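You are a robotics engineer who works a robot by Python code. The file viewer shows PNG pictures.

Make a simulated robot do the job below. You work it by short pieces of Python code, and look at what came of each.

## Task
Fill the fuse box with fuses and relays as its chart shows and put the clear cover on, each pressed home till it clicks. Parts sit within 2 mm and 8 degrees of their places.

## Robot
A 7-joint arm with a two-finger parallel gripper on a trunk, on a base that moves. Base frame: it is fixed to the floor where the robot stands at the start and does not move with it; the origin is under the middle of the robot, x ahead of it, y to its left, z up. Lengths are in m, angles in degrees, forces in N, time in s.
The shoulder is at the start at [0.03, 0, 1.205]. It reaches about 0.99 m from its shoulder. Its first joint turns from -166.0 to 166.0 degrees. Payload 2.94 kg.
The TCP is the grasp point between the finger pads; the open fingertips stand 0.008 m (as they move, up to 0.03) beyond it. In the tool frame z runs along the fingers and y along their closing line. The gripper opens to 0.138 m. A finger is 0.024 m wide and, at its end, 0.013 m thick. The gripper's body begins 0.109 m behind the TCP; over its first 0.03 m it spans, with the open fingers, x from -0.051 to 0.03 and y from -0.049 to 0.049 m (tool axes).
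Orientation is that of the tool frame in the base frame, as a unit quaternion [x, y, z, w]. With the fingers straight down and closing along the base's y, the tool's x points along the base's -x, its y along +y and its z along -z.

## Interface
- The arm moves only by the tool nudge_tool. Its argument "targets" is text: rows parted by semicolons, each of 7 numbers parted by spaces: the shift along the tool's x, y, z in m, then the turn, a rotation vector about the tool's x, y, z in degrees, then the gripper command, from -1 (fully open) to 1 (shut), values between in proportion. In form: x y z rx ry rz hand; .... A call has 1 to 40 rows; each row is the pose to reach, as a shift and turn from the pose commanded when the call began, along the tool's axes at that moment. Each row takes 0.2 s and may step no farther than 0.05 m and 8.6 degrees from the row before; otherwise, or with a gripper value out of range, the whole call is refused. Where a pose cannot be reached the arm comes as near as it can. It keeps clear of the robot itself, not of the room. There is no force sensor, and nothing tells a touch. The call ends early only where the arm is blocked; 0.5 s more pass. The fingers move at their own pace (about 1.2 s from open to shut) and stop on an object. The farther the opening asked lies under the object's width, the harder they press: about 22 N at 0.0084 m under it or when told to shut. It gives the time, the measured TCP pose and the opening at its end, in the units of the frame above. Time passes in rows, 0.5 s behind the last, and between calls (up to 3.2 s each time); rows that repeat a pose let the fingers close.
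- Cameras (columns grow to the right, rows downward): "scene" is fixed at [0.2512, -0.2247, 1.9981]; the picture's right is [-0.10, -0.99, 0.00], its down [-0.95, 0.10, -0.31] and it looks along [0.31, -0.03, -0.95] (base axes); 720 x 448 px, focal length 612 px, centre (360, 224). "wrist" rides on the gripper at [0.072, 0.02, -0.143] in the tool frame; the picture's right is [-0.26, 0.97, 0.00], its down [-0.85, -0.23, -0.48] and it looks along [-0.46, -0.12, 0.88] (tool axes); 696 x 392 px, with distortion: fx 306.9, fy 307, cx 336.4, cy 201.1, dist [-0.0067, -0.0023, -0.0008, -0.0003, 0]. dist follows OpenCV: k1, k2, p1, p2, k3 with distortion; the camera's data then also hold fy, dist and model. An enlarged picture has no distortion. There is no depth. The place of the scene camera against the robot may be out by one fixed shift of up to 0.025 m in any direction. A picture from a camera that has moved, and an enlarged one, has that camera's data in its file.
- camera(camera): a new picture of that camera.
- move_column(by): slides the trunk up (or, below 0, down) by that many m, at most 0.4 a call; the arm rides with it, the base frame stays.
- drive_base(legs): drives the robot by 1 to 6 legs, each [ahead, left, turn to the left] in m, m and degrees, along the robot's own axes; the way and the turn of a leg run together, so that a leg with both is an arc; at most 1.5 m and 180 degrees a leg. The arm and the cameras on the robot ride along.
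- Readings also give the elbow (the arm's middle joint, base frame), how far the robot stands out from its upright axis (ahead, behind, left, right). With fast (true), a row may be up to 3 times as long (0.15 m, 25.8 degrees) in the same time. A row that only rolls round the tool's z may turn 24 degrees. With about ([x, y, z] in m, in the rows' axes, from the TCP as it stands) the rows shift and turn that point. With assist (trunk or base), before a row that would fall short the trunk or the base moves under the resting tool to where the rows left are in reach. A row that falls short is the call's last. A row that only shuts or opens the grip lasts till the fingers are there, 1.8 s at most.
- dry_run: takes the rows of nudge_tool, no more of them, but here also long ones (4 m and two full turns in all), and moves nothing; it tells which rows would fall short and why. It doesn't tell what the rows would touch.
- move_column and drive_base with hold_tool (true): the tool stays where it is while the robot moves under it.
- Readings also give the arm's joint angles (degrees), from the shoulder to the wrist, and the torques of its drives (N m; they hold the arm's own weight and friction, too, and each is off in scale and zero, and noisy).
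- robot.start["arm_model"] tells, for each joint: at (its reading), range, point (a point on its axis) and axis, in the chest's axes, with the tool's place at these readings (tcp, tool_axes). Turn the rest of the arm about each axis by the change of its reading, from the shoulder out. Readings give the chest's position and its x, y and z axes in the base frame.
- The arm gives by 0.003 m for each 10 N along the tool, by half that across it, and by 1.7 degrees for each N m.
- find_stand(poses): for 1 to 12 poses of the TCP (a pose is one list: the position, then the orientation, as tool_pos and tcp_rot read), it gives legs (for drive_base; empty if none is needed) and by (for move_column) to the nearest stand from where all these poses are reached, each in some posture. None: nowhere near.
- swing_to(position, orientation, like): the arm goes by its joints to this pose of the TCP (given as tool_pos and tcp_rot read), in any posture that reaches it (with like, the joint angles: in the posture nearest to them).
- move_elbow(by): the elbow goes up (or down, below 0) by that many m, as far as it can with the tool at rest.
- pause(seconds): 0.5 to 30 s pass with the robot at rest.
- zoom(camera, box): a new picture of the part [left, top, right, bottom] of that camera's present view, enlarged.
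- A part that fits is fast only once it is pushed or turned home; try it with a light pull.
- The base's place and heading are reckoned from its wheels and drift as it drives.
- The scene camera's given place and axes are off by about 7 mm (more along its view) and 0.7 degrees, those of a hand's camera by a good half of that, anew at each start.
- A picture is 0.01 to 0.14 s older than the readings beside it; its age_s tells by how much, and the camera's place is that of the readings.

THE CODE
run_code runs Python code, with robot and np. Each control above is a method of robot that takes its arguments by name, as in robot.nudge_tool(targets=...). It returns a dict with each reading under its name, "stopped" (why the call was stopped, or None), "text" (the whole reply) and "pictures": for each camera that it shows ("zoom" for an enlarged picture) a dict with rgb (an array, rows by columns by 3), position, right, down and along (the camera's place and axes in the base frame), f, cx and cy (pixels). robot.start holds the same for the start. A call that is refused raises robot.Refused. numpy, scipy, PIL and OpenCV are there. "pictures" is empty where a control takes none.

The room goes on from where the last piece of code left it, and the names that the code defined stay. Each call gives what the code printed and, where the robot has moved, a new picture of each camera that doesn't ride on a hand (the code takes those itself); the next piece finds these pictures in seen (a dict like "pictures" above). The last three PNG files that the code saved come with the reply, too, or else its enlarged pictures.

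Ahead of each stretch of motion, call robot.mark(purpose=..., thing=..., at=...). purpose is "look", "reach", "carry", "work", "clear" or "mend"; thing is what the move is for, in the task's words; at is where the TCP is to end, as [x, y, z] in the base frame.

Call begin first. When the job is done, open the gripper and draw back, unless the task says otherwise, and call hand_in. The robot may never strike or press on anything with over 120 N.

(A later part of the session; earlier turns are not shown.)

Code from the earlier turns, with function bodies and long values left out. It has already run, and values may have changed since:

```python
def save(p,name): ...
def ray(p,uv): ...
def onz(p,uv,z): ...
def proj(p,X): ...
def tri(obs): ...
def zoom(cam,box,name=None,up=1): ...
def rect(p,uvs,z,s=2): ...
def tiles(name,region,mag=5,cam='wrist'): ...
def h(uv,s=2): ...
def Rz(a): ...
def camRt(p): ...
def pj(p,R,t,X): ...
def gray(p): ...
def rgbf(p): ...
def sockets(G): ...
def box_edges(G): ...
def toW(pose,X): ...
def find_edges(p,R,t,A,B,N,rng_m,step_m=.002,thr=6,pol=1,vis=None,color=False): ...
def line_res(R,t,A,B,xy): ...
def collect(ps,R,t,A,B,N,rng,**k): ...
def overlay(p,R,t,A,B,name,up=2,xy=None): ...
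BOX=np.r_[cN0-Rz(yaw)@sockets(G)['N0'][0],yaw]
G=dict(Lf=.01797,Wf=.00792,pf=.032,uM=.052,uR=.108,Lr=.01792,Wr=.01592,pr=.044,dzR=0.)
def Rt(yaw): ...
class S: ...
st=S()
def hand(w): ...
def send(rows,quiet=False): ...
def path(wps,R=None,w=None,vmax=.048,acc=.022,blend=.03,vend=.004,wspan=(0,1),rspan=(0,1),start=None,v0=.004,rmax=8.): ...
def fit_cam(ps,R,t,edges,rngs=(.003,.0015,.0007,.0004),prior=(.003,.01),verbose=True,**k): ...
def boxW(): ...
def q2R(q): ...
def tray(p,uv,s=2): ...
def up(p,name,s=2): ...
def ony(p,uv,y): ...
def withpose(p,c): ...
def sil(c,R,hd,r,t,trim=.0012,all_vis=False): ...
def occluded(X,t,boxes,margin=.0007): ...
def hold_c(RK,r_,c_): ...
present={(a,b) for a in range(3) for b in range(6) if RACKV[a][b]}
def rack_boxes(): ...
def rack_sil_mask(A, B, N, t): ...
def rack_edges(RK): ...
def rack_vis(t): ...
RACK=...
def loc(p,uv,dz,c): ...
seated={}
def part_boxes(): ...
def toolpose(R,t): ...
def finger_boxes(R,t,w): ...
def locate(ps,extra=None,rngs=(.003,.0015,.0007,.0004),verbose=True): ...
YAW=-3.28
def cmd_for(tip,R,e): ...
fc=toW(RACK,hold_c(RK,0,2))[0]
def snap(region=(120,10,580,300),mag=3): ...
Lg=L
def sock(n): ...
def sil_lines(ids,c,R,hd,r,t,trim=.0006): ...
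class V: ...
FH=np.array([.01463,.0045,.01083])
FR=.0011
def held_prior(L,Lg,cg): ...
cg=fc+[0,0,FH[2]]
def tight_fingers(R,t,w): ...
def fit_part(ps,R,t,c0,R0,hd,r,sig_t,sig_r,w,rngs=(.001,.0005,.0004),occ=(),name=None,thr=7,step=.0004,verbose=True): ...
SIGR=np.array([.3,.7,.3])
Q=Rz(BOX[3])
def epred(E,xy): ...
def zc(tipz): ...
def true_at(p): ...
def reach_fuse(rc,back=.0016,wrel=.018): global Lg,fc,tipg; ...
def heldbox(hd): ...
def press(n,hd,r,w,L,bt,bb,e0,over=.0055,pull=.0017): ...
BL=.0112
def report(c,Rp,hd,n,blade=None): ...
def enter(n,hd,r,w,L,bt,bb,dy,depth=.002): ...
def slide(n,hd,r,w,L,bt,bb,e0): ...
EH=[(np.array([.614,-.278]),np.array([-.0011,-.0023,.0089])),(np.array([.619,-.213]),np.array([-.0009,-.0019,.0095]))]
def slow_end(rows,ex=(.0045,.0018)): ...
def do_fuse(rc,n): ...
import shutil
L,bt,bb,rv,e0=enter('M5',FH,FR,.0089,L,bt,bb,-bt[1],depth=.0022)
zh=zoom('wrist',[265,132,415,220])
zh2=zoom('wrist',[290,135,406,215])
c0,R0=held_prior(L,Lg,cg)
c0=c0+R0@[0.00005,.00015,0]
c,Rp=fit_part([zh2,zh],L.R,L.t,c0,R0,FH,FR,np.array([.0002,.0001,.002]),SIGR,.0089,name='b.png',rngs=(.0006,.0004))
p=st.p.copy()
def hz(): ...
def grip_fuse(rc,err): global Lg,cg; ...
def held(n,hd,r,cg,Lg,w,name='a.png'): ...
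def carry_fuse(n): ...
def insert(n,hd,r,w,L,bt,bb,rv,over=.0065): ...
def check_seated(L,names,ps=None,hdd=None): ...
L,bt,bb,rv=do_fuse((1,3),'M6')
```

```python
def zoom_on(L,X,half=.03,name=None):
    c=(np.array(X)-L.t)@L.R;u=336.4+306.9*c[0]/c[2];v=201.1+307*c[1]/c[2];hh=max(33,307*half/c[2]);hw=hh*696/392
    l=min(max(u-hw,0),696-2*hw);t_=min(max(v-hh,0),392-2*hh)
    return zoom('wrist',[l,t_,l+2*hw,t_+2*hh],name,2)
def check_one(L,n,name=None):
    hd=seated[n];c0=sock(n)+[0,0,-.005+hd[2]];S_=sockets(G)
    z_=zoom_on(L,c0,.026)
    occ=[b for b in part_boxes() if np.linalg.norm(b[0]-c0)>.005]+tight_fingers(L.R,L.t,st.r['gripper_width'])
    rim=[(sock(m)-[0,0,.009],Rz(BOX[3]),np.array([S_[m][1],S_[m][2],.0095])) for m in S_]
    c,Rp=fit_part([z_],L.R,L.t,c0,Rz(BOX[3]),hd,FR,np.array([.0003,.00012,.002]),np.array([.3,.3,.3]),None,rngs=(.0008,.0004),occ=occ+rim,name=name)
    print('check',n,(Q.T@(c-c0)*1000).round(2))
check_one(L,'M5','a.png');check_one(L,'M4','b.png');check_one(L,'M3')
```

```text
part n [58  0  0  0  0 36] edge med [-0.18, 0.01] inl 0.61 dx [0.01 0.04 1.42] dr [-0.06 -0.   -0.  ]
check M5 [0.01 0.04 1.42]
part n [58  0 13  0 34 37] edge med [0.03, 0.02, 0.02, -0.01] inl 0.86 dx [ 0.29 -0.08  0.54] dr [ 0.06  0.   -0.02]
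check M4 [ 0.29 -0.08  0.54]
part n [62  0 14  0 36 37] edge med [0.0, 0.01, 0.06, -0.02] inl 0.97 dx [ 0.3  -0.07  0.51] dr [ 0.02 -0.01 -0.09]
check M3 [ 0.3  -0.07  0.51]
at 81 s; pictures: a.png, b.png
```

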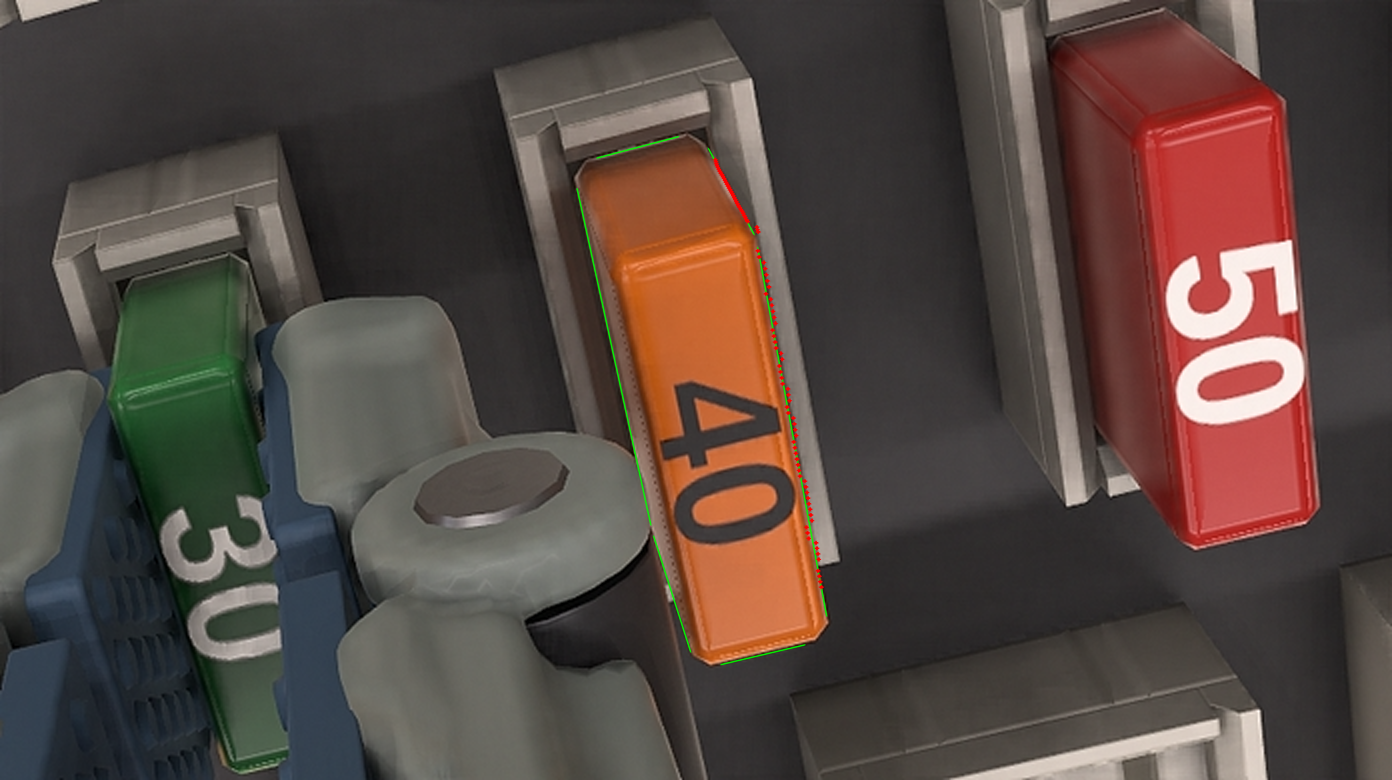

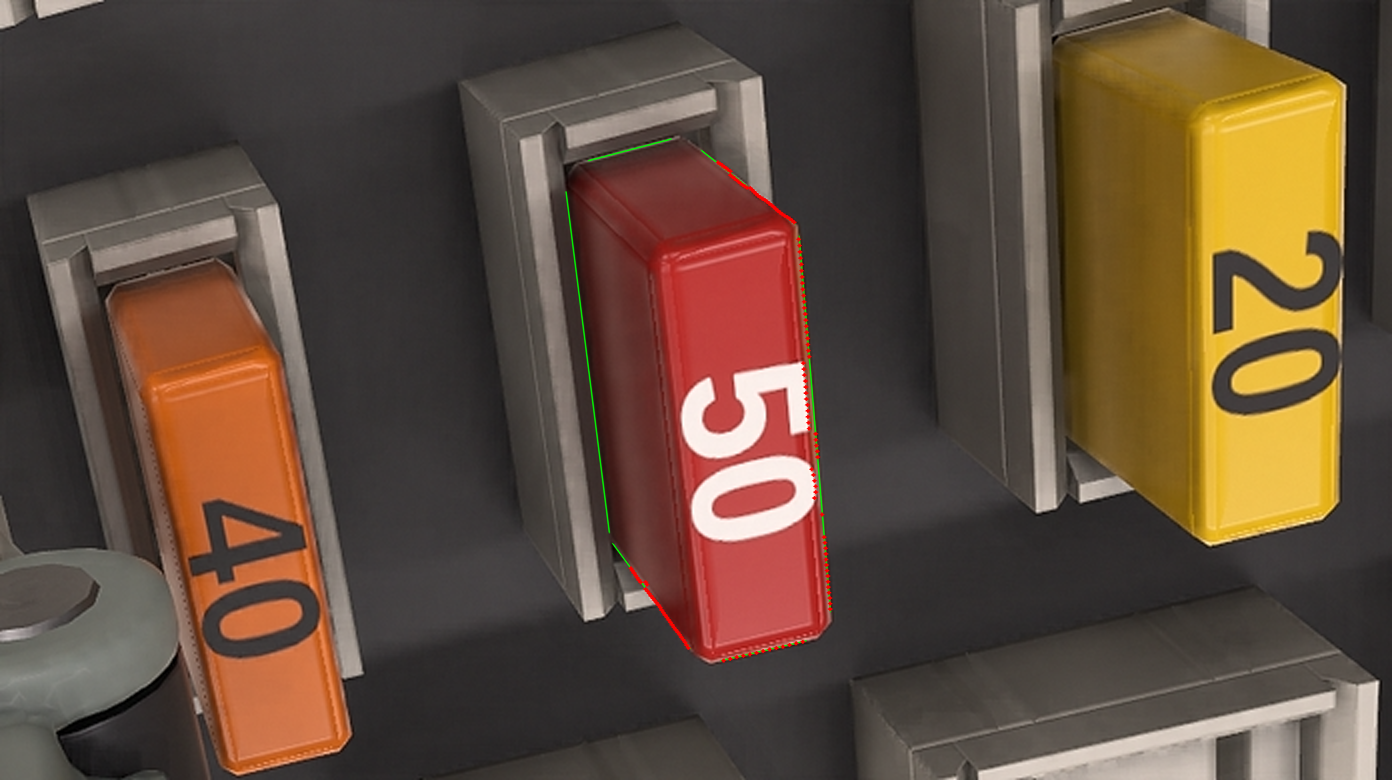

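```python
L,bt,bb,rv=do_fuse((2,2),'N0');shutil.copy('a.png','b.png')
L,bt,bb,rv=do_fuse((2,4),'N1')
for n in ['M0','M3','M4','M5','M6']: check_one(L,n,'c.png' if n=='M5' else None)
```

```text
t 85.2 cmd [0.6994 0.0588 0.9174] meas [0.7008, 0.0591, 0.9164] [0.029, 1.0, -0.001, -0.002] w 0.0233 tq [-0.15, -21.77, 1.65, -6.07, 0.12, -0.12, 0.06] stopped None
loc n 0 919 med 0.027 inl 0.95 drot [ 0.11  0.02 -0.04] dt [ 2.3 -0.7  0.9] | tip [0.6979 0.0581 0.8962] e [-1.59 -0.77  8.79] er [-0.2   0.21 -0.05]
grasp err [-0.48  0.38 -0.83]
t 85.7 cmd [0.6994 0.0588 0.9174] meas [0.7008, 0.0591, 0.9165] [0.029, 1.0, -0.001, -0.001] w 0.009 tq [-0.59, -20.98, 1.65, -6.46, 0.13, -0.03, 0.05] stopped None
loc n 0 972 med 0.026 inl 0.95 drot [ 0.13  0.02 -0.04] dt [ 2.3 -0.8  1. ] | tip [0.6979 0.058  0.8963] e [-1.55 -0.81  8.85] er [-0.2   0.22 -0.05]
part n [10 81  4 15  0 90] edge med [0.01, 0.04, 0.01, -0.01, 0.02] inl 0.85 dx [ 0.01 -0.09  0.01] dr [-0.03  0.09  0.07]
in hand [-0.43  0.06 -3.26]
t 88.8 cmd [ 0.5674 -0.2084  0.9433] meas [0.568, -0.2109, 0.9434] [0.029, 1.0, -0.001, -0.002] w 0.009 tq [-1.05, -13.02, 0.09, -3.82, 0.03, -0.07, 0.1] stopped None
loc n 292 78 med 0.014 inl 1.00 drot [-0.02 -0.03 -0.01] dt [1.3 0.2 1.7] | tip [ 0.5658 -0.2103  0.9229] e [-1.62 -1.98  9.65] er [-0.15  0.18 -0.04]
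part n [ 6 97  4 28  0 87] edge med [0.27, -0.13, 0.04, -0.11, -0.0] inl 0.74 dx [ 0.   -0.01  0.29] dr [-0.1   0.1   0.06]
N0 blade tip [-0.72 -0.24  4.42] body bottom [-0.69 -0.18 15.62] rot [-0.29  0.16  0.08]
t 89.6 cmd [ 0.5679 -0.2081  0.9364] meas [0.5681, -0.2102, 0.936] [0.029, 1.0, -0.002, -0.001] w 0.009 tq [-0.91, -12.14, 0.7, -4.31, 0.23, -0.2, 0.04] stopped None
loc n 270 33 med 0.013 inl 1.00 drot [0.05 0.08 0.02] dt [ 2.3 -0.9  2. ] | tip [ 0.5667 -0.2097  0.9165] e [-1.26 -1.54 10.12] er [-0.28  0.08 -0.01]
part n [  5 117   4  26   0  86] edge med [0.02, -0.25, 0.02, -0.12, 0.03] inl 0.67 dx [-0.    0.02  0.02] dr [-0.08  0.12  0.04]
N0 blade tip [ 0.12  0.41 -2.01] body bottom [0.15 0.5  9.18] rot [-0.5   0.16  0.16]
load mm 0.47
t 91.3 cmd [ 0.5679 -0.2081  0.9293] meas [0.5684, -0.2099, 0.9285] [0.029, 1.0, -0.001, -0.001] w 0.009 tq [-0.4, -14.86, 0.98, -4.11, 0.31, 0.11, 0.03] stopped None
loc n 243 0 med 0.011 inl 1.00 drot [-0.04 -0.06 -0.  ] dt [1.9 0.1 0.5] | tip [ 0.5667 -0.21    0.9077] e [-1.2  -1.87  8.35] er [-0.24  0.16 -0.  ]
part n [ 10 119   4  28   0  84] edge med [-0.02, -0.24, -0.01, 0.07, 0.05] inl 0.56 dx [0.05 0.05 0.02] dr [-0.02 -0.21  0.02]
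N0 blade tip [  0.27   0.14 -10.81] body bottom [0.26 0.22 0.39] rot [-0.4  -0.08  0.14]
pull mm 1.31
===== N0 seated
t 94.7 cmd [ 0.6949 -0.025   0.9175] meas [0.6957, -0.0262, 0.9183] [0.031, 1.0, -0.001, 0.0] w 0.022 tq [-0.14, -19.21, 1.28, -6.14, 0.11, -0.13, 0.02] stopped None
loc n 0 702 med 0.020 inl 0.98 drot [ 0.03 -0.02 -0.06] dt [ 1.4 -0.6  1.4] | tip [ 0.6929 -0.0269  0.8976] e [-2.06 -1.95 10.1 ] er [-0.24 -0.03 -0.03]
grasp err [-0.56 -0.82  0.55]
t 95.6 cmd [ 0.6954 -0.0243  0.9171] meas [0.6953, -0.0249, 0.9177] [0.031, 1.0, -0.001, 0.0] w 0.0093 tq [-0.61, -20.02, 1.57, -5.67, 0.13, -0.05, 0.09] stopped None
loc n 0 745 med 0.019 inl 0.97 drot [-0.01  0.1  -0.04] dt [ 1.4 -0.4  2.1] | tip [ 0.6935 -0.0259  0.897 ] e [-1.88 -1.55  9.91] er [-0.24 -0.05 -0.04]
part n [ 14 118   6  28   0  90] edge med [0.0, 0.03, 0.05, -0.02, 0.04] inl 0.96 dx [ 0.08 -0.14  0.03] dr [0.02 0.23 0.12]
in hand [-0.04  0.01 -2.59]
t 98.5 cmd [ 0.5664 -0.2402  0.9438] meas [0.5668, -0.2416, 0.9426] [0.031, 1.0, -0.001, 0.0] w 0.0093 tq [-0.98, -12.63, 0.17, -4.6, 0.06, -0.04, 0.1] stopped None
loc n 318 0 med 0.012 inl 0.97 drot [ 0.06 -0.04 -0.04] dt [ 2.8 -0.6  1.6] | tip [ 0.564  -0.2422  0.9227] e [-2.39 -2.    8.85] er [-0.22 -0.02 -0.01]
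part n [14 93  6 28  0 86] edge med [-0.03, -0.1, 0.06, -0.13, 0.05] inl 0.76 dx [-0.04  0.03  0.45] dr [0.01 0.16 0.  ]
N1 blade tip [-1.25 -0.15  3.64] body bottom [-1.17 -0.11 14.84] rot [-0.19  0.43  0.11]
t 99.3 cmd [ 0.5673 -0.2401  0.9377] meas [0.5669, -0.242, 0.9386] [0.029, 1.0, -0.002, 0.001] w 0.0093 tq [-0.91, -12.01, -0.2, -4.13, 0.03, 0.03, 0.11] stopped None
loc n 311 0 med 0.012 inl 0.97 drot [ 0.01  0.03 -0.11] dt [ 1.2 -0.   0.3] | tip [ 0.5657 -0.242   0.9174] e [-1.57 -1.92  9.68] er [-0.21 -0.04  0.01]
part n [ 14 121   6  28   0  90] edge med [-0.03, -0.05, 0.05, -0.1, 0.05] inl 0.86 dx [-0.06  0.02  0.12] dr [ 0.02  0.14 -0.  ]
N1 blade tip [ 0.34  0.16 -1.54] body bottom [0.45 0.19 9.66] rot [-0.16  0.54  0.12]
load mm 0.84
t 100.9 cmd [ 0.567  -0.2401  0.9306] meas [0.5677, -0.2416, 0.9283] [0.031, 1.0, -0.001, 0.0] w 0.0093 tq [-0.5, -15.69, 0.57, -4.52, 0.22, 0.24, 0.01] stopped None
loc n 282 0 med 0.011 inl 0.97 drot [ 0.06 -0.01 -0.05] dt [ 1.8 -1.4  1.5] | tip [ 0.5657 -0.2421  0.908 ] e [-1.37 -1.96  7.47] er [-0.21 -0.02 -0.01]
part n [ 14 120   6  28   0  90] edge med [-0.05, -0.04, 0.04, -0.1, 0.05] inl 0.84 dx [-0.06  0.02  0.1 ] dr [ 0.03  0.12 -0.01]
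N1 blade tip [  0.32   0.13 -10.9 ] body bottom [0.43 0.17 0.3 ] rot [-0.15  0.54  0.1 ]
pull mm 1.38
===== N1 seated
code27:16: RuntimeWarning: Mean of empty slice.
  if verbose: print('part n',cnt,'edge med',[round(float(np.median(res[i==k])),2) for k in range(len(ids)) if cnt[k]],'inl %.2f'%(abs(res)<.15).mean(),'dx',(x[:3]*1000).round(2),'dr',np.degrees(x[3:]).round(2))
numpy/_core/_methods.py:144: RuntimeWarning: invalid value encountered in scalar divide
  ret = ret.dtype.type(ret / rcount)
part n [0 0 0 0 0 0] edge med [] inl nan dx [0. 0. 0.] dr [0. 0. 0.]
check M0 [0. 0. 0.]
part n [0 0 0 0 0 0] edge med [] inl nan dx [0. 0. 0.] dr [0. 0. 0.]
check M3 [0. 0. 0.]
part n [0 0 0 0 0 0] edge med [] inl nan dx [0. 0. 0.] dr [0. 0. 0.]
check M4 [0. 0. 0.]
part n [ 0 22  0  0  0 36] edge med [0.0, -0.03] inl 1.00 dx [0.4  0.04 0.25] dr [-0.01  0.01 -0.05]
check M5 [0.4  0.04 0.25]
part n [ 0 52 14  0  0 36] edge med [-0.0, 0.01, -0.01] inl 0.81 dx [0.35 0.03 0.32] dr [-0.01 -0.06 -0.07]
check M6 [0.35 0.03 0.32]
at 101 s; pictures: scene, b.png, a.png, c.png
```

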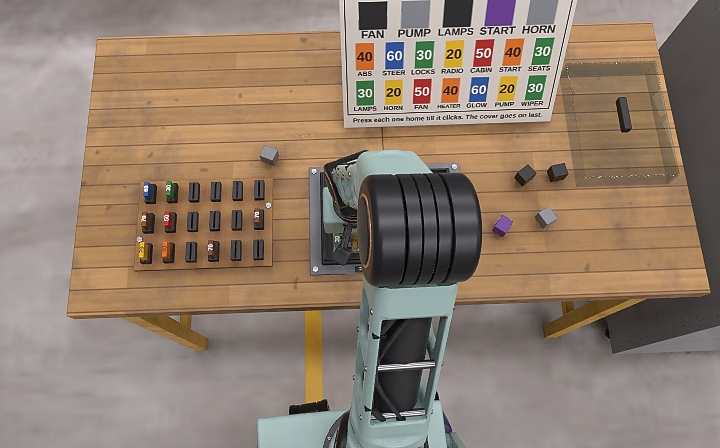

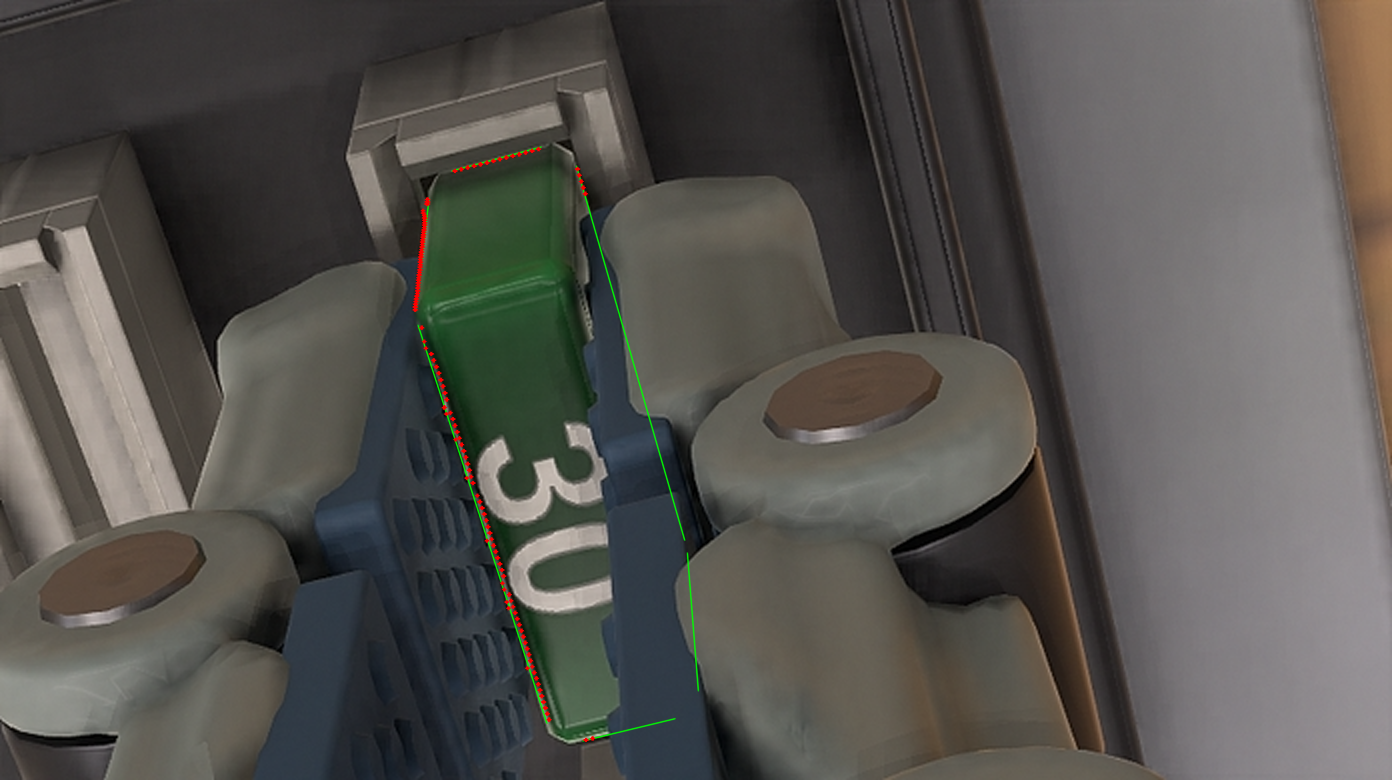

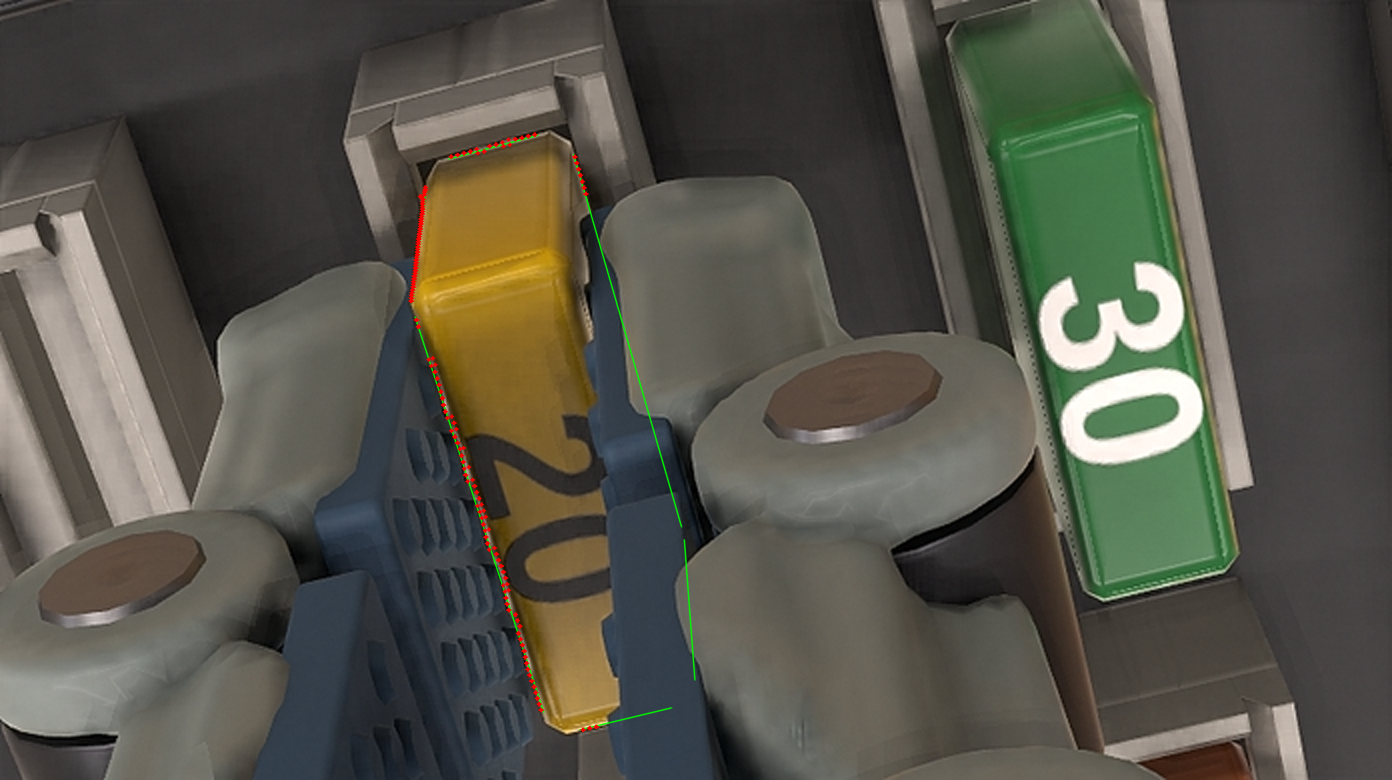

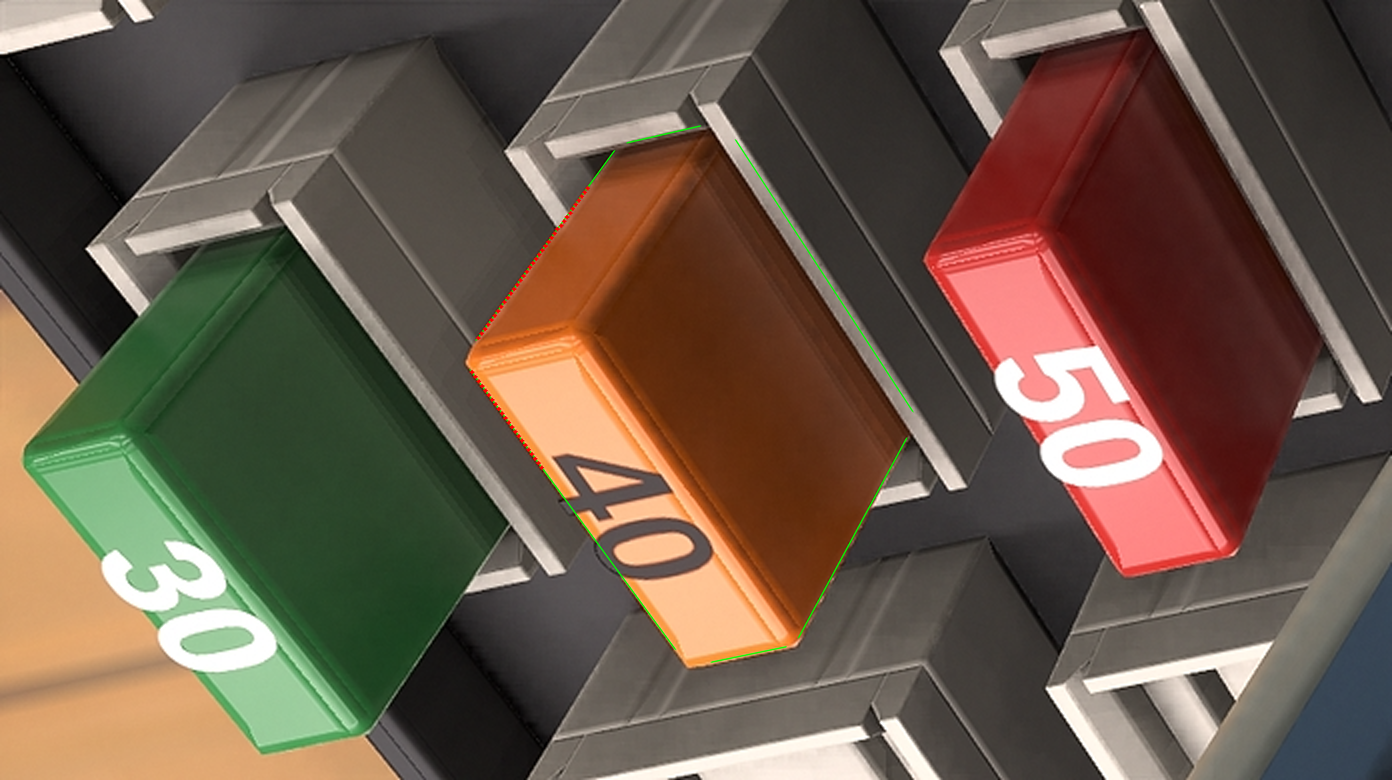

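```python
L,bt,bb,rv=do_fuse((1,1),'N2');shutil.copy('a.png','d.png')
L,bt,bb,rv=do_fuse((0,1),'N3');shutil.copy('a.png','b.png')
L,bt,bb,rv=do_fuse((2,0),'N4')
```

```text
t 105.6 cmd [0.642  0.1046 0.9178] meas [0.6432, 0.1038, 0.9184] [0.03, 1.0, 0.001, 0.001] w 0.0221 tq [-0.45, -20.67, 1.67, -6.3, 0.16, 0.05, 0.02] stopped None
loc n 0 852 med 0.029 inl 0.94 drot [ 0.03  0.03 -0.15] dt [ 1.5 -0.4  0.8] | tip [0.6414 0.1035 0.8983] e [-0.54 -1.09 10.48] er [-0.15 -0.01 -0.05]
grasp err [0.53 0.51 1.21]
t 106.3 cmd [0.6415 0.1042 0.9168] meas [0.6427, 0.1043, 0.9181] [0.03, 1.0, 0.001, 0.001] w 0.009 tq [-0.26, -19.92, 1.47, -6.44, 0.1, -0.01, 0.0] stopped None
loc n 0 856 med 0.031 inl 0.93 drot [-0.06  0.06 -0.03] dt [1.  0.2 2.4] | tip [0.6406 0.1035 0.8972] e [-0.91 -0.67 10.41] er [-0.15 -0.02 -0.03]
part n [14 93  6 28  0 90] edge med [0.02, 0.03, -0.11, 0.02, 0.01] inl 0.94 dx [-0.11 -0.11  0.  ] dr [-0.04 -0.04  0.06]
in hand [-0.19  0.04 -2.31]
t 110.0 cmd [ 0.5647 -0.2722  0.9445] meas [0.5642, -0.2732, 0.9446] [0.03, 1.0, 0.001, 0.001] w 0.009 tq [-0.5, -12.71, 0.3, -4.05, 0.08, -0.12, 0.05] stopped None
loc n 310 0 med 0.016 inl 0.95 drot [ 0.21 -0.01 -0.13] dt [ 1.  -0.3  1.1] | tip [ 0.5633 -0.2733  0.9233] e [-1.43 -1.05  8.84] er [-0.14  0.09 -0.05]
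part n [ 12 119   4  26   0  84] edge med [-0.02, -0.03, 0.02, 0.04, 0.03] inl 0.77 dx [0.01 0.03 0.4 ] dr [-0.01  0.03 -0.01]
N2 blade tip [0.16 0.84 3.98] body bottom [ 0.18  0.88 15.18] rot [-0.19  0.1   0.  ]
t 110.6 cmd [ 0.5645 -0.273   0.938 ] meas [0.5656, -0.2753, 0.9397] [0.03, 1.0, 0.001, 0.001] w 0.009 tq [-0.97, -12.22, 0.09, -3.87, 0.04, -0.14, 0.1] stopped None
loc n 294 0 med 0.016 inl 0.97 drot [0.04 0.01 0.06] dt [ 1.8 -0.1  2.2] | tip [ 0.5631 -0.274   0.9182] e [-1.49 -0.94 10.21] er [-0.1   0.12 -0.03]
part n [ 12 128   6  28   0  88] edge med [-0.03, -0.01, 0.02, -0.12, 0.03] inl 0.82 dx [-0.03  0.02  0.03] dr [ 0.01  0.09 -0.01]
N2 blade tip [-0.12  0.14 -1.11] body bottom [-0.07  0.17 10.09] rot [-0.14  0.22  0.01]
load mm 1.36
t 112.2 cmd [ 0.5646 -0.273   0.931 ] meas [0.5647, -0.2747, 0.929] [0.028, 1.0, 0.001, 0.0] w 0.009 tq [0.86, -14.96, -0.47, -4.4, -0.1, 0.36, 0.03] stopped None
loc n 282 0 med 0.015 inl 0.98 drot [ 0.02 -0.01 -0.04] dt [ 2.  -1.1  1.1] | tip [ 0.5635 -0.2741  0.9086] e [-1.05 -1.1   7.59] er [0.03 0.02 0.05]
part n [ 12 128   6  28   0  85] edge med [-0.04, 0.0, 0.02, -0.1, 0.03] inl 0.82 dx [-0.02  0.03 -0.01] dr [ 0.04  0.02 -0.02]
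N2 blade tip [  0.43   0.08 -10.79] body bottom [0.44 0.08 0.41] rot [0.02 0.06 0.07]
pull mm 1.25
===== N2 seated
t 116.1 cmd [0.5823 0.1079 0.9181] meas [0.5841, 0.1078, 0.9176] [0.031, 1.0, 0.0, 0.0] w 0.023 tq [-0.48, -19.55, 1.5, -5.45, 0.09, -0.15, 0.07] stopped None
loc n 0 534 med 0.030 inl 0.89 drot [-0.02 -0.1  -0.04] dt [ 2.3 -0.4  0.9] | tip [0.5827 0.1078 0.8967] e [ 0.33 -0.17  8.52] er [-0.03  0.03 -0.19]
grasp err [ 1.6   1.41 -0.39]
t 116.7 cmd [0.581  0.1069 0.9185] meas [0.582, 0.1058, 0.9173] [0.031, 1.0, 0.0, 0.0] w 0.0093 tq [-0.39, -18.88, 1.53, -5.78, 0.13, 0.02, 0.03] stopped None
loc n 0 464 med 0.035 inl 0.86 drot [ 0.05 -0.01  0.01] dt [2.5 0.7 2. ] | tip [0.5805 0.106  0.8973] e [-0.49 -0.9   8.85] er [ 0.02 -0.05 -0.19]
part n [ 14 113   6  26   0  90] edge med [-0.02, 0.04, 0.11, -0.06, 0.03] inl 0.98 dx [-0.39 -0.1   0.03] dr [0.11 0.43 0.03]
in hand [-0.07  0.05 -2.26]
t 120.4 cmd [ 0.5626 -0.3046  0.9446] meas [0.5632, -0.3057, 0.9449] [0.031, 1.0, 0.0, 0.0] w 0.0093 tq [-0.89, -13.63, 0.03, -4.23, 0.04, -0.12, 0.11] stopped None
loc n 295 0 med 0.020 inl 0.96 drot [ 0.16  0.03 -0.07] dt [ 2.3 -1.   0.9] | tip [ 0.5611 -0.306   0.9242] e [-1.53 -1.38  9.6 ] er [ 0.05 -0.01 -0.15]
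part n [10 54  6 28  0 89] edge med [-0.02, -0.01, 0.03, -0.1, 0.02] inl 0.88 dx [-0.05 -0.    0.21] dr [0.01 0.13 0.  ]
N3 blade tip [-0.51  0.14  4.58] body bottom [-0.39  0.11 15.78] rot [ 0.18  0.6  -0.13]
t 121.2 cmd [ 0.5629 -0.3048  0.9375] meas [0.5641, -0.3063, 0.9378] [0.031, 1.0, 0.0, 0.0] w 0.0093 tq [-0.51, -12.2, 0.16, -3.98, 0.15, -0.21, 0.04] stopped None
loc n 282 0 med 0.018 inl 0.98 drot [ 0.02 -0.03 -0.11] dt [1.4 0.3 0.5] | tip [ 0.5619 -0.3061  0.9179] e [-0.98 -1.29 10.36] er [ 0.    0.02 -0.12]
part n [ 14 101   6  28   0  90] edge med [-0.03, -0.01, 0.04, -0.07, 0.03] inl 0.79 dx [-0.05  0.03  0.06] dr [ 0.02  0.15 -0.01]
N3 blade tip [ 0.21  0.14 -1.67] body bottom [0.36 0.11 9.53] rot [ 0.16  0.78 -0.11]
load mm 0.77
t 122.8 cmd [ 0.5627 -0.3048  0.9304] meas [0.5634, -0.3059, 0.9293] [0.031, 1.0, -0.001, 0.0] w 0.0093 tq [-1.52, -15.12, 1.29, -5.58, 0.48, -0.4, 0.15] stopped None
loc n 274 0 med 0.019 inl 0.98 drot [ 0.06  0.02 -0.05] dt [ 1.7 -1.1  0.3] | tip [ 0.5619 -0.3061  0.9087] e [-0.8  -1.27  8.29] er [-0.07  0.   -0.13]
part n [14 83  6 26  0 88] edge med [-0.02, -0.02, 0.03, -0.07, 0.04] inl 0.74 dx [-0.05  0.02  0.04] dr [0.02 0.12 0.01]
N3 blade tip [  0.23   0.13 -10.83] body bottom [0.37 0.11 0.37] rot [ 0.08  0.72 -0.1 ]
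pull mm 1.31
===== N3 seated
t 127.1 cmd [0.7041 0.1426 0.9175] meas [0.7063, 0.1411, 0.9175] [0.029, 1.0, 0.0, -0.001] w 0.0232 tq [-0.59, -23.88, 1.51, -6.87, 0.12, -0.13, 0.07] stopped None
loc n 0 740 med 0.028 inl 0.92 drot [-0.04  0.03 -0.08] dt [ 1.5 -1.   1.9] | tip [0.7039 0.1414 0.8972] e [-0.2  -1.18  9.7 ] er [-0.26  0.11 -0.12]
grasp err [ 0.81 -0.02  0.14]
t 127.9 cmd [0.7041 0.1426 0.9175] meas [0.7063, 0.1411, 0.9177] [0.029, 1.0, 0.0, -0.001] w 0.009 tq [-0.62, -22.96, 1.5, -7.02, 0.13, 0.0, 0.07] stopped None
loc n 0 776 med 0.030 inl 0.93 drot [-0.03  0.05 -0.08] dt [ 1.5 -1.1  1.9] | tip [0.704  0.1413 0.8974] e [-0.13 -1.27  9.88] er [-0.23  0.08 -0.12]
part n [ 17 114   6  18   0  90] edge med [-0.01, -0.09, 0.0, 0.01, 0.05] inl 0.80 dx [-0.05  0.    0.  ] dr [-0.01 -0.11  0.1 ]
in hand [ 0.94  0.15 -2.16]
t 132.0 cmd [ 0.5618 -0.3368  0.9444] meas [0.5618, -0.3371, 0.9461] [0.031, 1.0, -0.001, -0.001] w 0.009 tq [-0.92, -12.99, 0.02, -4.75, 0.05, -0.06, 0.08] stopped None
loc n 283 0 med 0.024 inl 0.99 drot [-0.03 -0.04 -0.05] dt [ 2.5 -0.4  1.2] | tip [ 0.56   -0.3371  0.9246] e [-1.8  -0.39 10.19] er [-0.22  0.12 -0.13]
part n [18 99  6 28  0 85] edge med [-0.03, -0.4, 0.01, 0.03, 0.06] inl 0.61 dx [-0.01  0.    0.44] dr [ 0.03 -0.02  0.04]
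N4 blade tip [-0.54  0.96  5.11] body bottom [-0.56  1.   16.31] rot [-0.21 -0.09  0.01]
t 132.6 cmd [ 0.5622 -0.3377  0.9368] meas [0.5627, -0.3385, 0.9393] [0.03, 1.0, 0.0, 0.0] w 0.009 tq [-0.54, -13.31, -0.09, -3.69, 0.04, 0.03, 0.09] stopped None
loc n 293 0 med 0.022 inl 0.97 drot [ 0.07 -0.04 -0.08] dt [2.5 0.2 0.9] | tip [ 0.5615 -0.3384  0.9177] e [-0.64 -0.68 10.88] er [-0.25 -0.   -0.06]
part n [ 8 99  6 28  0 87] edge med [-0.01, -0.28, 0.03, -0.11, 0.05] inl 0.46 dx [-0.03  0.02 -0.08] dr [-0.    0.1   0.04]
N4 blade tip [ 1.02 -0.22 -1.9 ] body bottom [ 1.   -0.17  9.3 ] rot [-0.23 -0.11  0.11]
load mm 0.69
t 134.2 cmd [ 0.5617 -0.3377  0.9299] meas [0.5627, -0.3384, 0.9304] [0.029, 1.0, 0.001, 0.0] w 0.009 tq [0.71, -15.11, -0.36, -4.09, -0.06, 0.37, 0.01] stopped None
loc n 222 0 med 0.023 inl 0.99 drot [ 0.02  0.03 -0.04] dt [ 2.4 -0.   1.6] | tip [ 0.5609 -0.3383  0.9088] e [-0.73 -0.55  8.92] er [-0.07 -0.01  0.1 ]
part n [18 86  6 28  0 90] edge med [-0.08, -0.3, 0.04, -0.08, 0.08] inl 0.60 dx [-0.05  0.06 -0.04] dr [0.05 0.13 0.02]
N4 blade tip [  0.4    0.03 -10.74] body bottom [0.39 0.03 0.46] rot [-0.   -0.08  0.26]
pull mm 1.27
===== N4 seated
at 134 s; pictures: scene, b.png, c.png, a.png
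```

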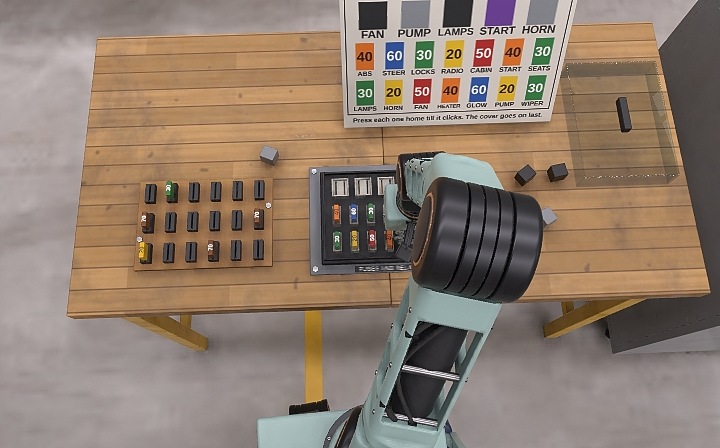

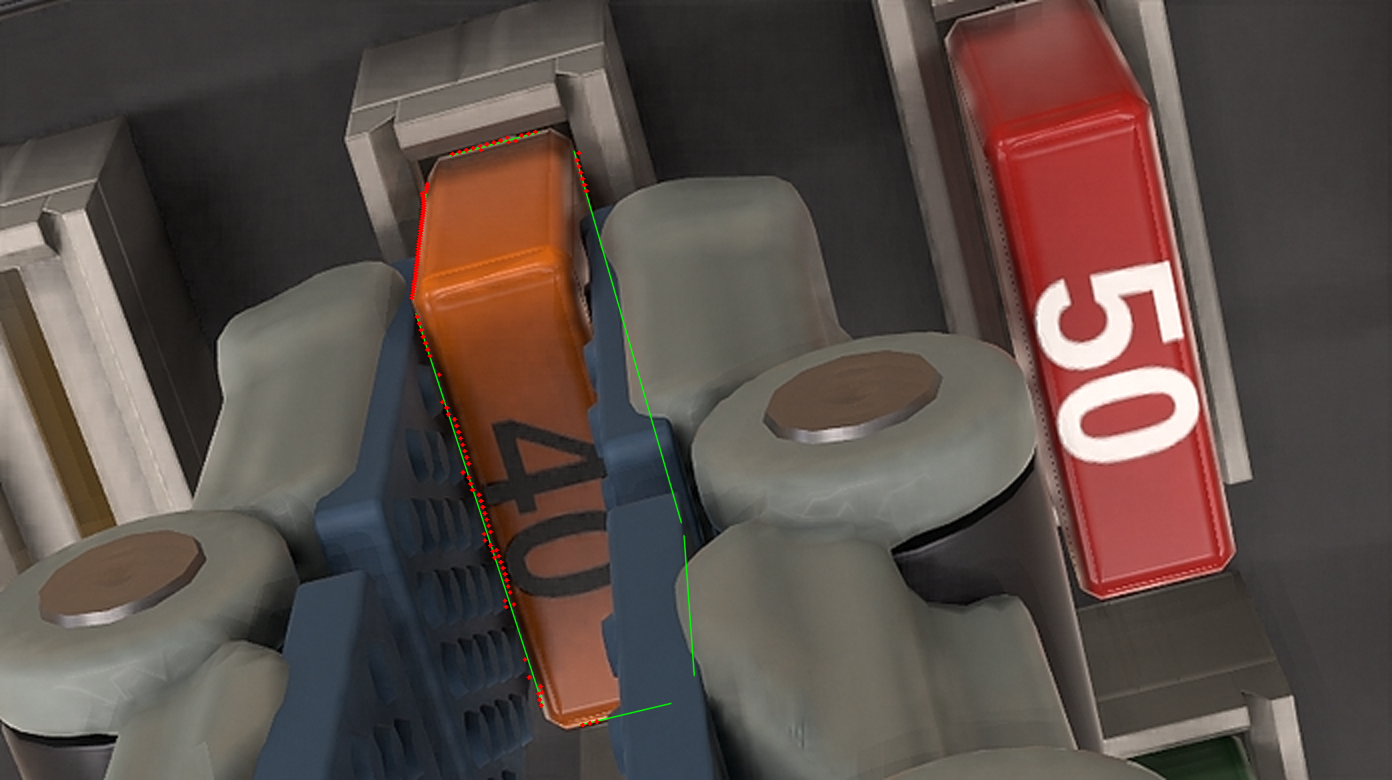

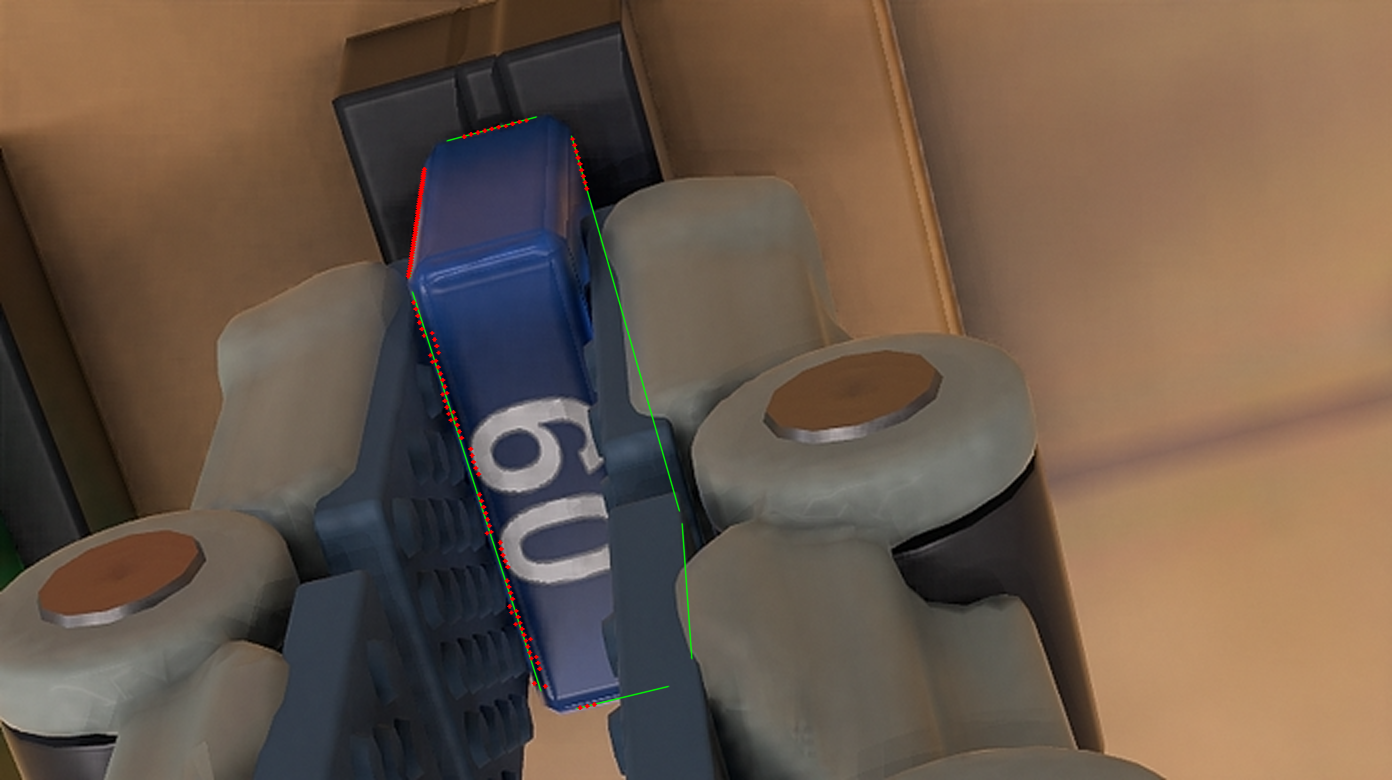

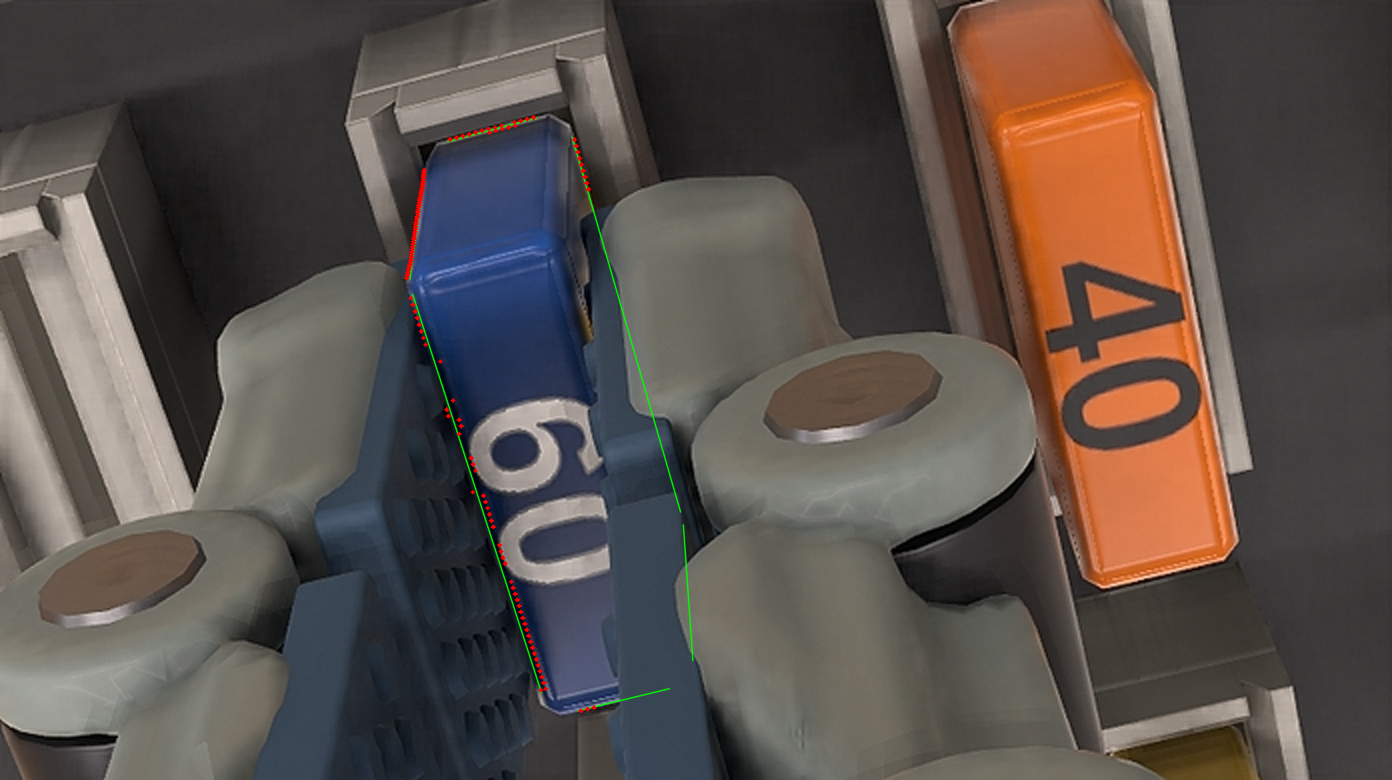

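```python
L,bt,bb,rv=do_fuse((0,0),'N5');shutil.copy('a.png','b.png')
L,bt,bb,rv=do_fuse((2,1),'N6')
w=robot.camera(camera='wrist')['pictures']['wrist']; save(w,'d.png')
```

```text
t 138.8 cmd [0.5837 0.1491 0.9181] meas [0.5848, 0.1468, 0.9175] [0.028, 1.0, 0.0, 0.001] w 0.022 tq [-0.41, -20.2, 1.5, -5.72, 0.06, -0.14, 0.09] stopped None
loc n 0 418 med 0.034 inl 0.91 drot [-0.05 -0.03 -0.11] dt [ 1.9 -0.6  0.3] | tip [0.5829 0.1466 0.8968] e [-0.79 -2.43  8.72] er [-0.25 -0.07 -0.01]
grasp err [-0.38 -1.74 -0.22]
t 140.0 cmd [0.5841 0.1505 0.9183] meas [0.5857, 0.1497, 0.9183] [0.028, 1.0, 0.0, 0.001] w 0.0092 tq [-0.78, -17.97, 1.31, -5.56, 0.13, 0.03, 0.04] stopped None
loc n 0 411 med 0.037 inl 0.93 drot [-0.11  0.03 -0.  ] dt [ 0.8 -1.3  1. ] | tip [0.5834 0.1491 0.8982] e [-0.73 -1.33  9.95] er [-0.12 -0.25  0.  ]
part n [ 16 111   6  28   0  90] edge med [-0.01, 0.03, 0.11, -0.05, 0.04] inl 1.00 dx [ 0.04 -0.11  0.03] dr [0.08 0.36 0.06]
in hand [-0.13  0.04 -1.32]
t 144.1 cmd [ 0.5591 -0.369   0.945 ] meas [0.5611, -0.3703, 0.9437] [0.028, 1.0, 0.0, 0.001] w 0.0092 tq [-0.83, -13.63, 0.28, -4.64, 0.07, -0.07, 0.09] stopped None
loc n 234 0 med 0.026 inl 0.97 drot [ 0.02 -0.03 -0.05] dt [ 2.3 -0.4  2.1] | tip [ 0.5586 -0.3712  0.9228] e [-0.5  -2.19  7.87] er [-0.21 -0.09 -0.  ]
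part n [15 52  4 26  0 86] edge med [-0.04, -0.01, 0.05, -0.07, 0.03] inl 0.90 dx [-0.06  0.02  0.19] dr [ 0.04  0.18 -0.02]
N5 blade tip [ 0.69 -1.13  2.26] body bottom [ 0.82 -1.11 13.46] rot [-0.08  0.69  0.04]
t 144.8 cmd [ 0.5585 -0.3678  0.9402] meas [0.56, -0.3692, 0.9408] [0.028, 1.0, 0.0, 0.0] w 0.0092 tq [-0.9, -14.07, 0.32, -3.85, 0.09, -0.1, 0.12] stopped None
loc n 221 0 med 0.024 inl 0.96 drot [-0.07 -0.03 -0.12] dt [ 2.5 -1.5  1.1] | tip [ 0.5578 -0.3698  0.9188] e [-0.74 -2.04  8.62] er [-0.19 -0.06  0.  ]
part n [15 70  6 26  0 90] edge med [-0.03, 0.13, 0.03, -0.06, 0.0] inl 0.86 dx [-0.06 -0.    0.14] dr [ 0.07  0.15 -0.04]
N5 blade tip [-0.3   0.16 -1.61] body bottom [-0.13  0.16  9.59] rot [0.   0.88 0.  ]
load mm 0.75
t 146.5 cmd [ 0.5586 -0.3678  0.933 ] meas [0.5597, -0.3703, 0.9306] [0.028, 1.0, 0.0, 0.002] w 0.0092 tq [0.06, -16.67, 0.48, -3.76, 0.23, 0.89, 0.03] stopped None
loc n 172 0 med 0.027 inl 0.97 drot [-0.04  0.16 -0.11] dt [1.5 0.2 0.4] | tip [ 0.5581 -0.3699  0.9098] e [-0.47 -2.07  6.74] er [-0.25 -0.28  0.04]
part n [ 16 119   6  26   0  90] edge med [-0.04, 0.0, 0.02, -0.05, 0.03] inl 0.94 dx [-0.03  0.01  0.09] dr [ 0.04  0.02 -0.02]
N5 blade tip [  0.19   0.13 -10.69] body bottom [0.29 0.15 0.51] rot [-0.07  0.53  0.06]
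pull mm 1.14
===== N5 seated
t 151.2 cmd [0.7016 0.1007 0.9176] meas [0.702, 0.0995, 0.9154] [0.03, 1.0, 0.0, 0.001] w 0.022 tq [-0.39, -22.54, 1.44, -6.37, 0.11, -0.13, 0.07] stopped None
loc n 0 925 med 0.024 inl 0.95 drot [ 0.03 -0.16 -0.02] dt [ 1.  -0.8  1.6] | tip [0.6995 0.0991 0.8958] e [-2.12 -1.64  8.17] er [-0.18 -0.11 -0.06]
grasp err [-1.19 -0.59 -1.28]
t 151.9 cmd [0.7026 0.1011 0.9186] meas [0.7026, 0.0995, 0.9179] [0.03, 1.0, 0.0, 0.001] w 0.0093 tq [-0.67, -21.82, 1.47, -6.81, 0.12, -0.06, 0.08] stopped None
loc n 0 1014 med 0.024 inl 0.94 drot [ 0.01 -0.01 -0.07] dt [ 1.3 -0.7  2.4] | tip [0.7006 0.0989 0.898 ] e [-2.01 -2.21  9.37] er [-0.17 -0.12 -0.06]
part n [ 12 108   4  24   0  90] edge med [-0.16, 0.12, 0.05, -0.01, 0.13] inl 0.58 dx [0.48 0.06 0.02] dr [ 0.18  0.   -0.06]
in hand [-0.59  0.21 -1.56]
t 156.2 cmd [ 0.5563 -0.4004  0.9457] meas [0.5572, -0.4021, 0.9446] [0.03, 1.0, 0.0, 0.001] w 0.0093 tq [-0.35, -14.67, 0.4, -4.8, 0.17, 0.04, 0.01] stopped None
loc n 215 0 med 0.025 inl 0.94 drot [ 0.01  0.05 -0.07] dt [ 1.6 -1.   0.8] | tip [ 0.5559 -0.4024  0.924 ] e [-0.38 -2.01  8.32] er [-0.06 -0.1  -0.03]
part n [  9 103   4  28   0  82] edge med [0.03, -0.22, 0.02, -0.07, 0.12] inl 0.40 dx [-0.02 -0.03  0.45] dr [-0.01  0.03  0.07]
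N6 blade tip [ 0.56 -0.31  3.91] body bottom [ 0.57 -0.33 15.11] rot [ 0.12  0.06 -0.03]
t 156.9 cmd [ 0.5559 -0.4001  0.9392] meas [0.5568, -0.402, 0.9385] [0.03, 1.0, -0.001, 0.002] w 0.0093 tq [-0.43, -13.08, -0.3, -3.65, 0.04, 0.08, 0.09] stopped None
loc n 208 0 med 0.023 inl 0.97 drot [-0.04 -0.01  0.04] dt [ 1.4 -0.5  1.2] | tip [ 0.5554 -0.4024  0.9179] e [-0.52 -2.28  8.69] er [-0.04 -0.22 -0.01]
part n [ 12 106   4  26   0  77] edge med [-0.14, -0.18, 0.03, -0.15, 0.16] inl 0.47 dx [-0.04  0.06  0.04] dr [ 0.05  0.08 -0.01]
N6 blade tip [-0.02 -0.2  -2.1 ] body bottom [-0.01 -0.24  9.1 ] rot [ 0.2   0.03 -0.01]
load mm 0.37
t 158.4 cmd [ 0.5559 -0.4001  0.9322] meas [0.5567, -0.4017, 0.9308] [0.03, 1.0, -0.001, 0.001] w 0.0093 tq [-0.12, -16.72, 0.71, -4.92, 0.28, 0.28, 0.03] stopped None
loc n 117 0 med 0.024 inl 0.96 drot [-0.    0.11 -0.02] dt [ 2.  -0.9  1.1] | tip [ 0.5555 -0.402   0.9088] e [-0.43 -1.91  6.54] er [-0.08 -0.09  0.05]
part n [12 81  4 28  0 90] edge med [-0.04, -0.28, -0.02, 0.19, 0.16] inl 0.32 dx [0.03 0.01 0.12] dr [ 0.02 -0.25  0.03]
N6 blade tip [  0.21   0.1  -11.19] body bottom [0.17 0.08 0.01] rot [ 0.12 -0.18  0.07]
pull mm 1.78
===== N6 seated
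at 158 s; pictures: scene, c.png, a.png, d.png
```

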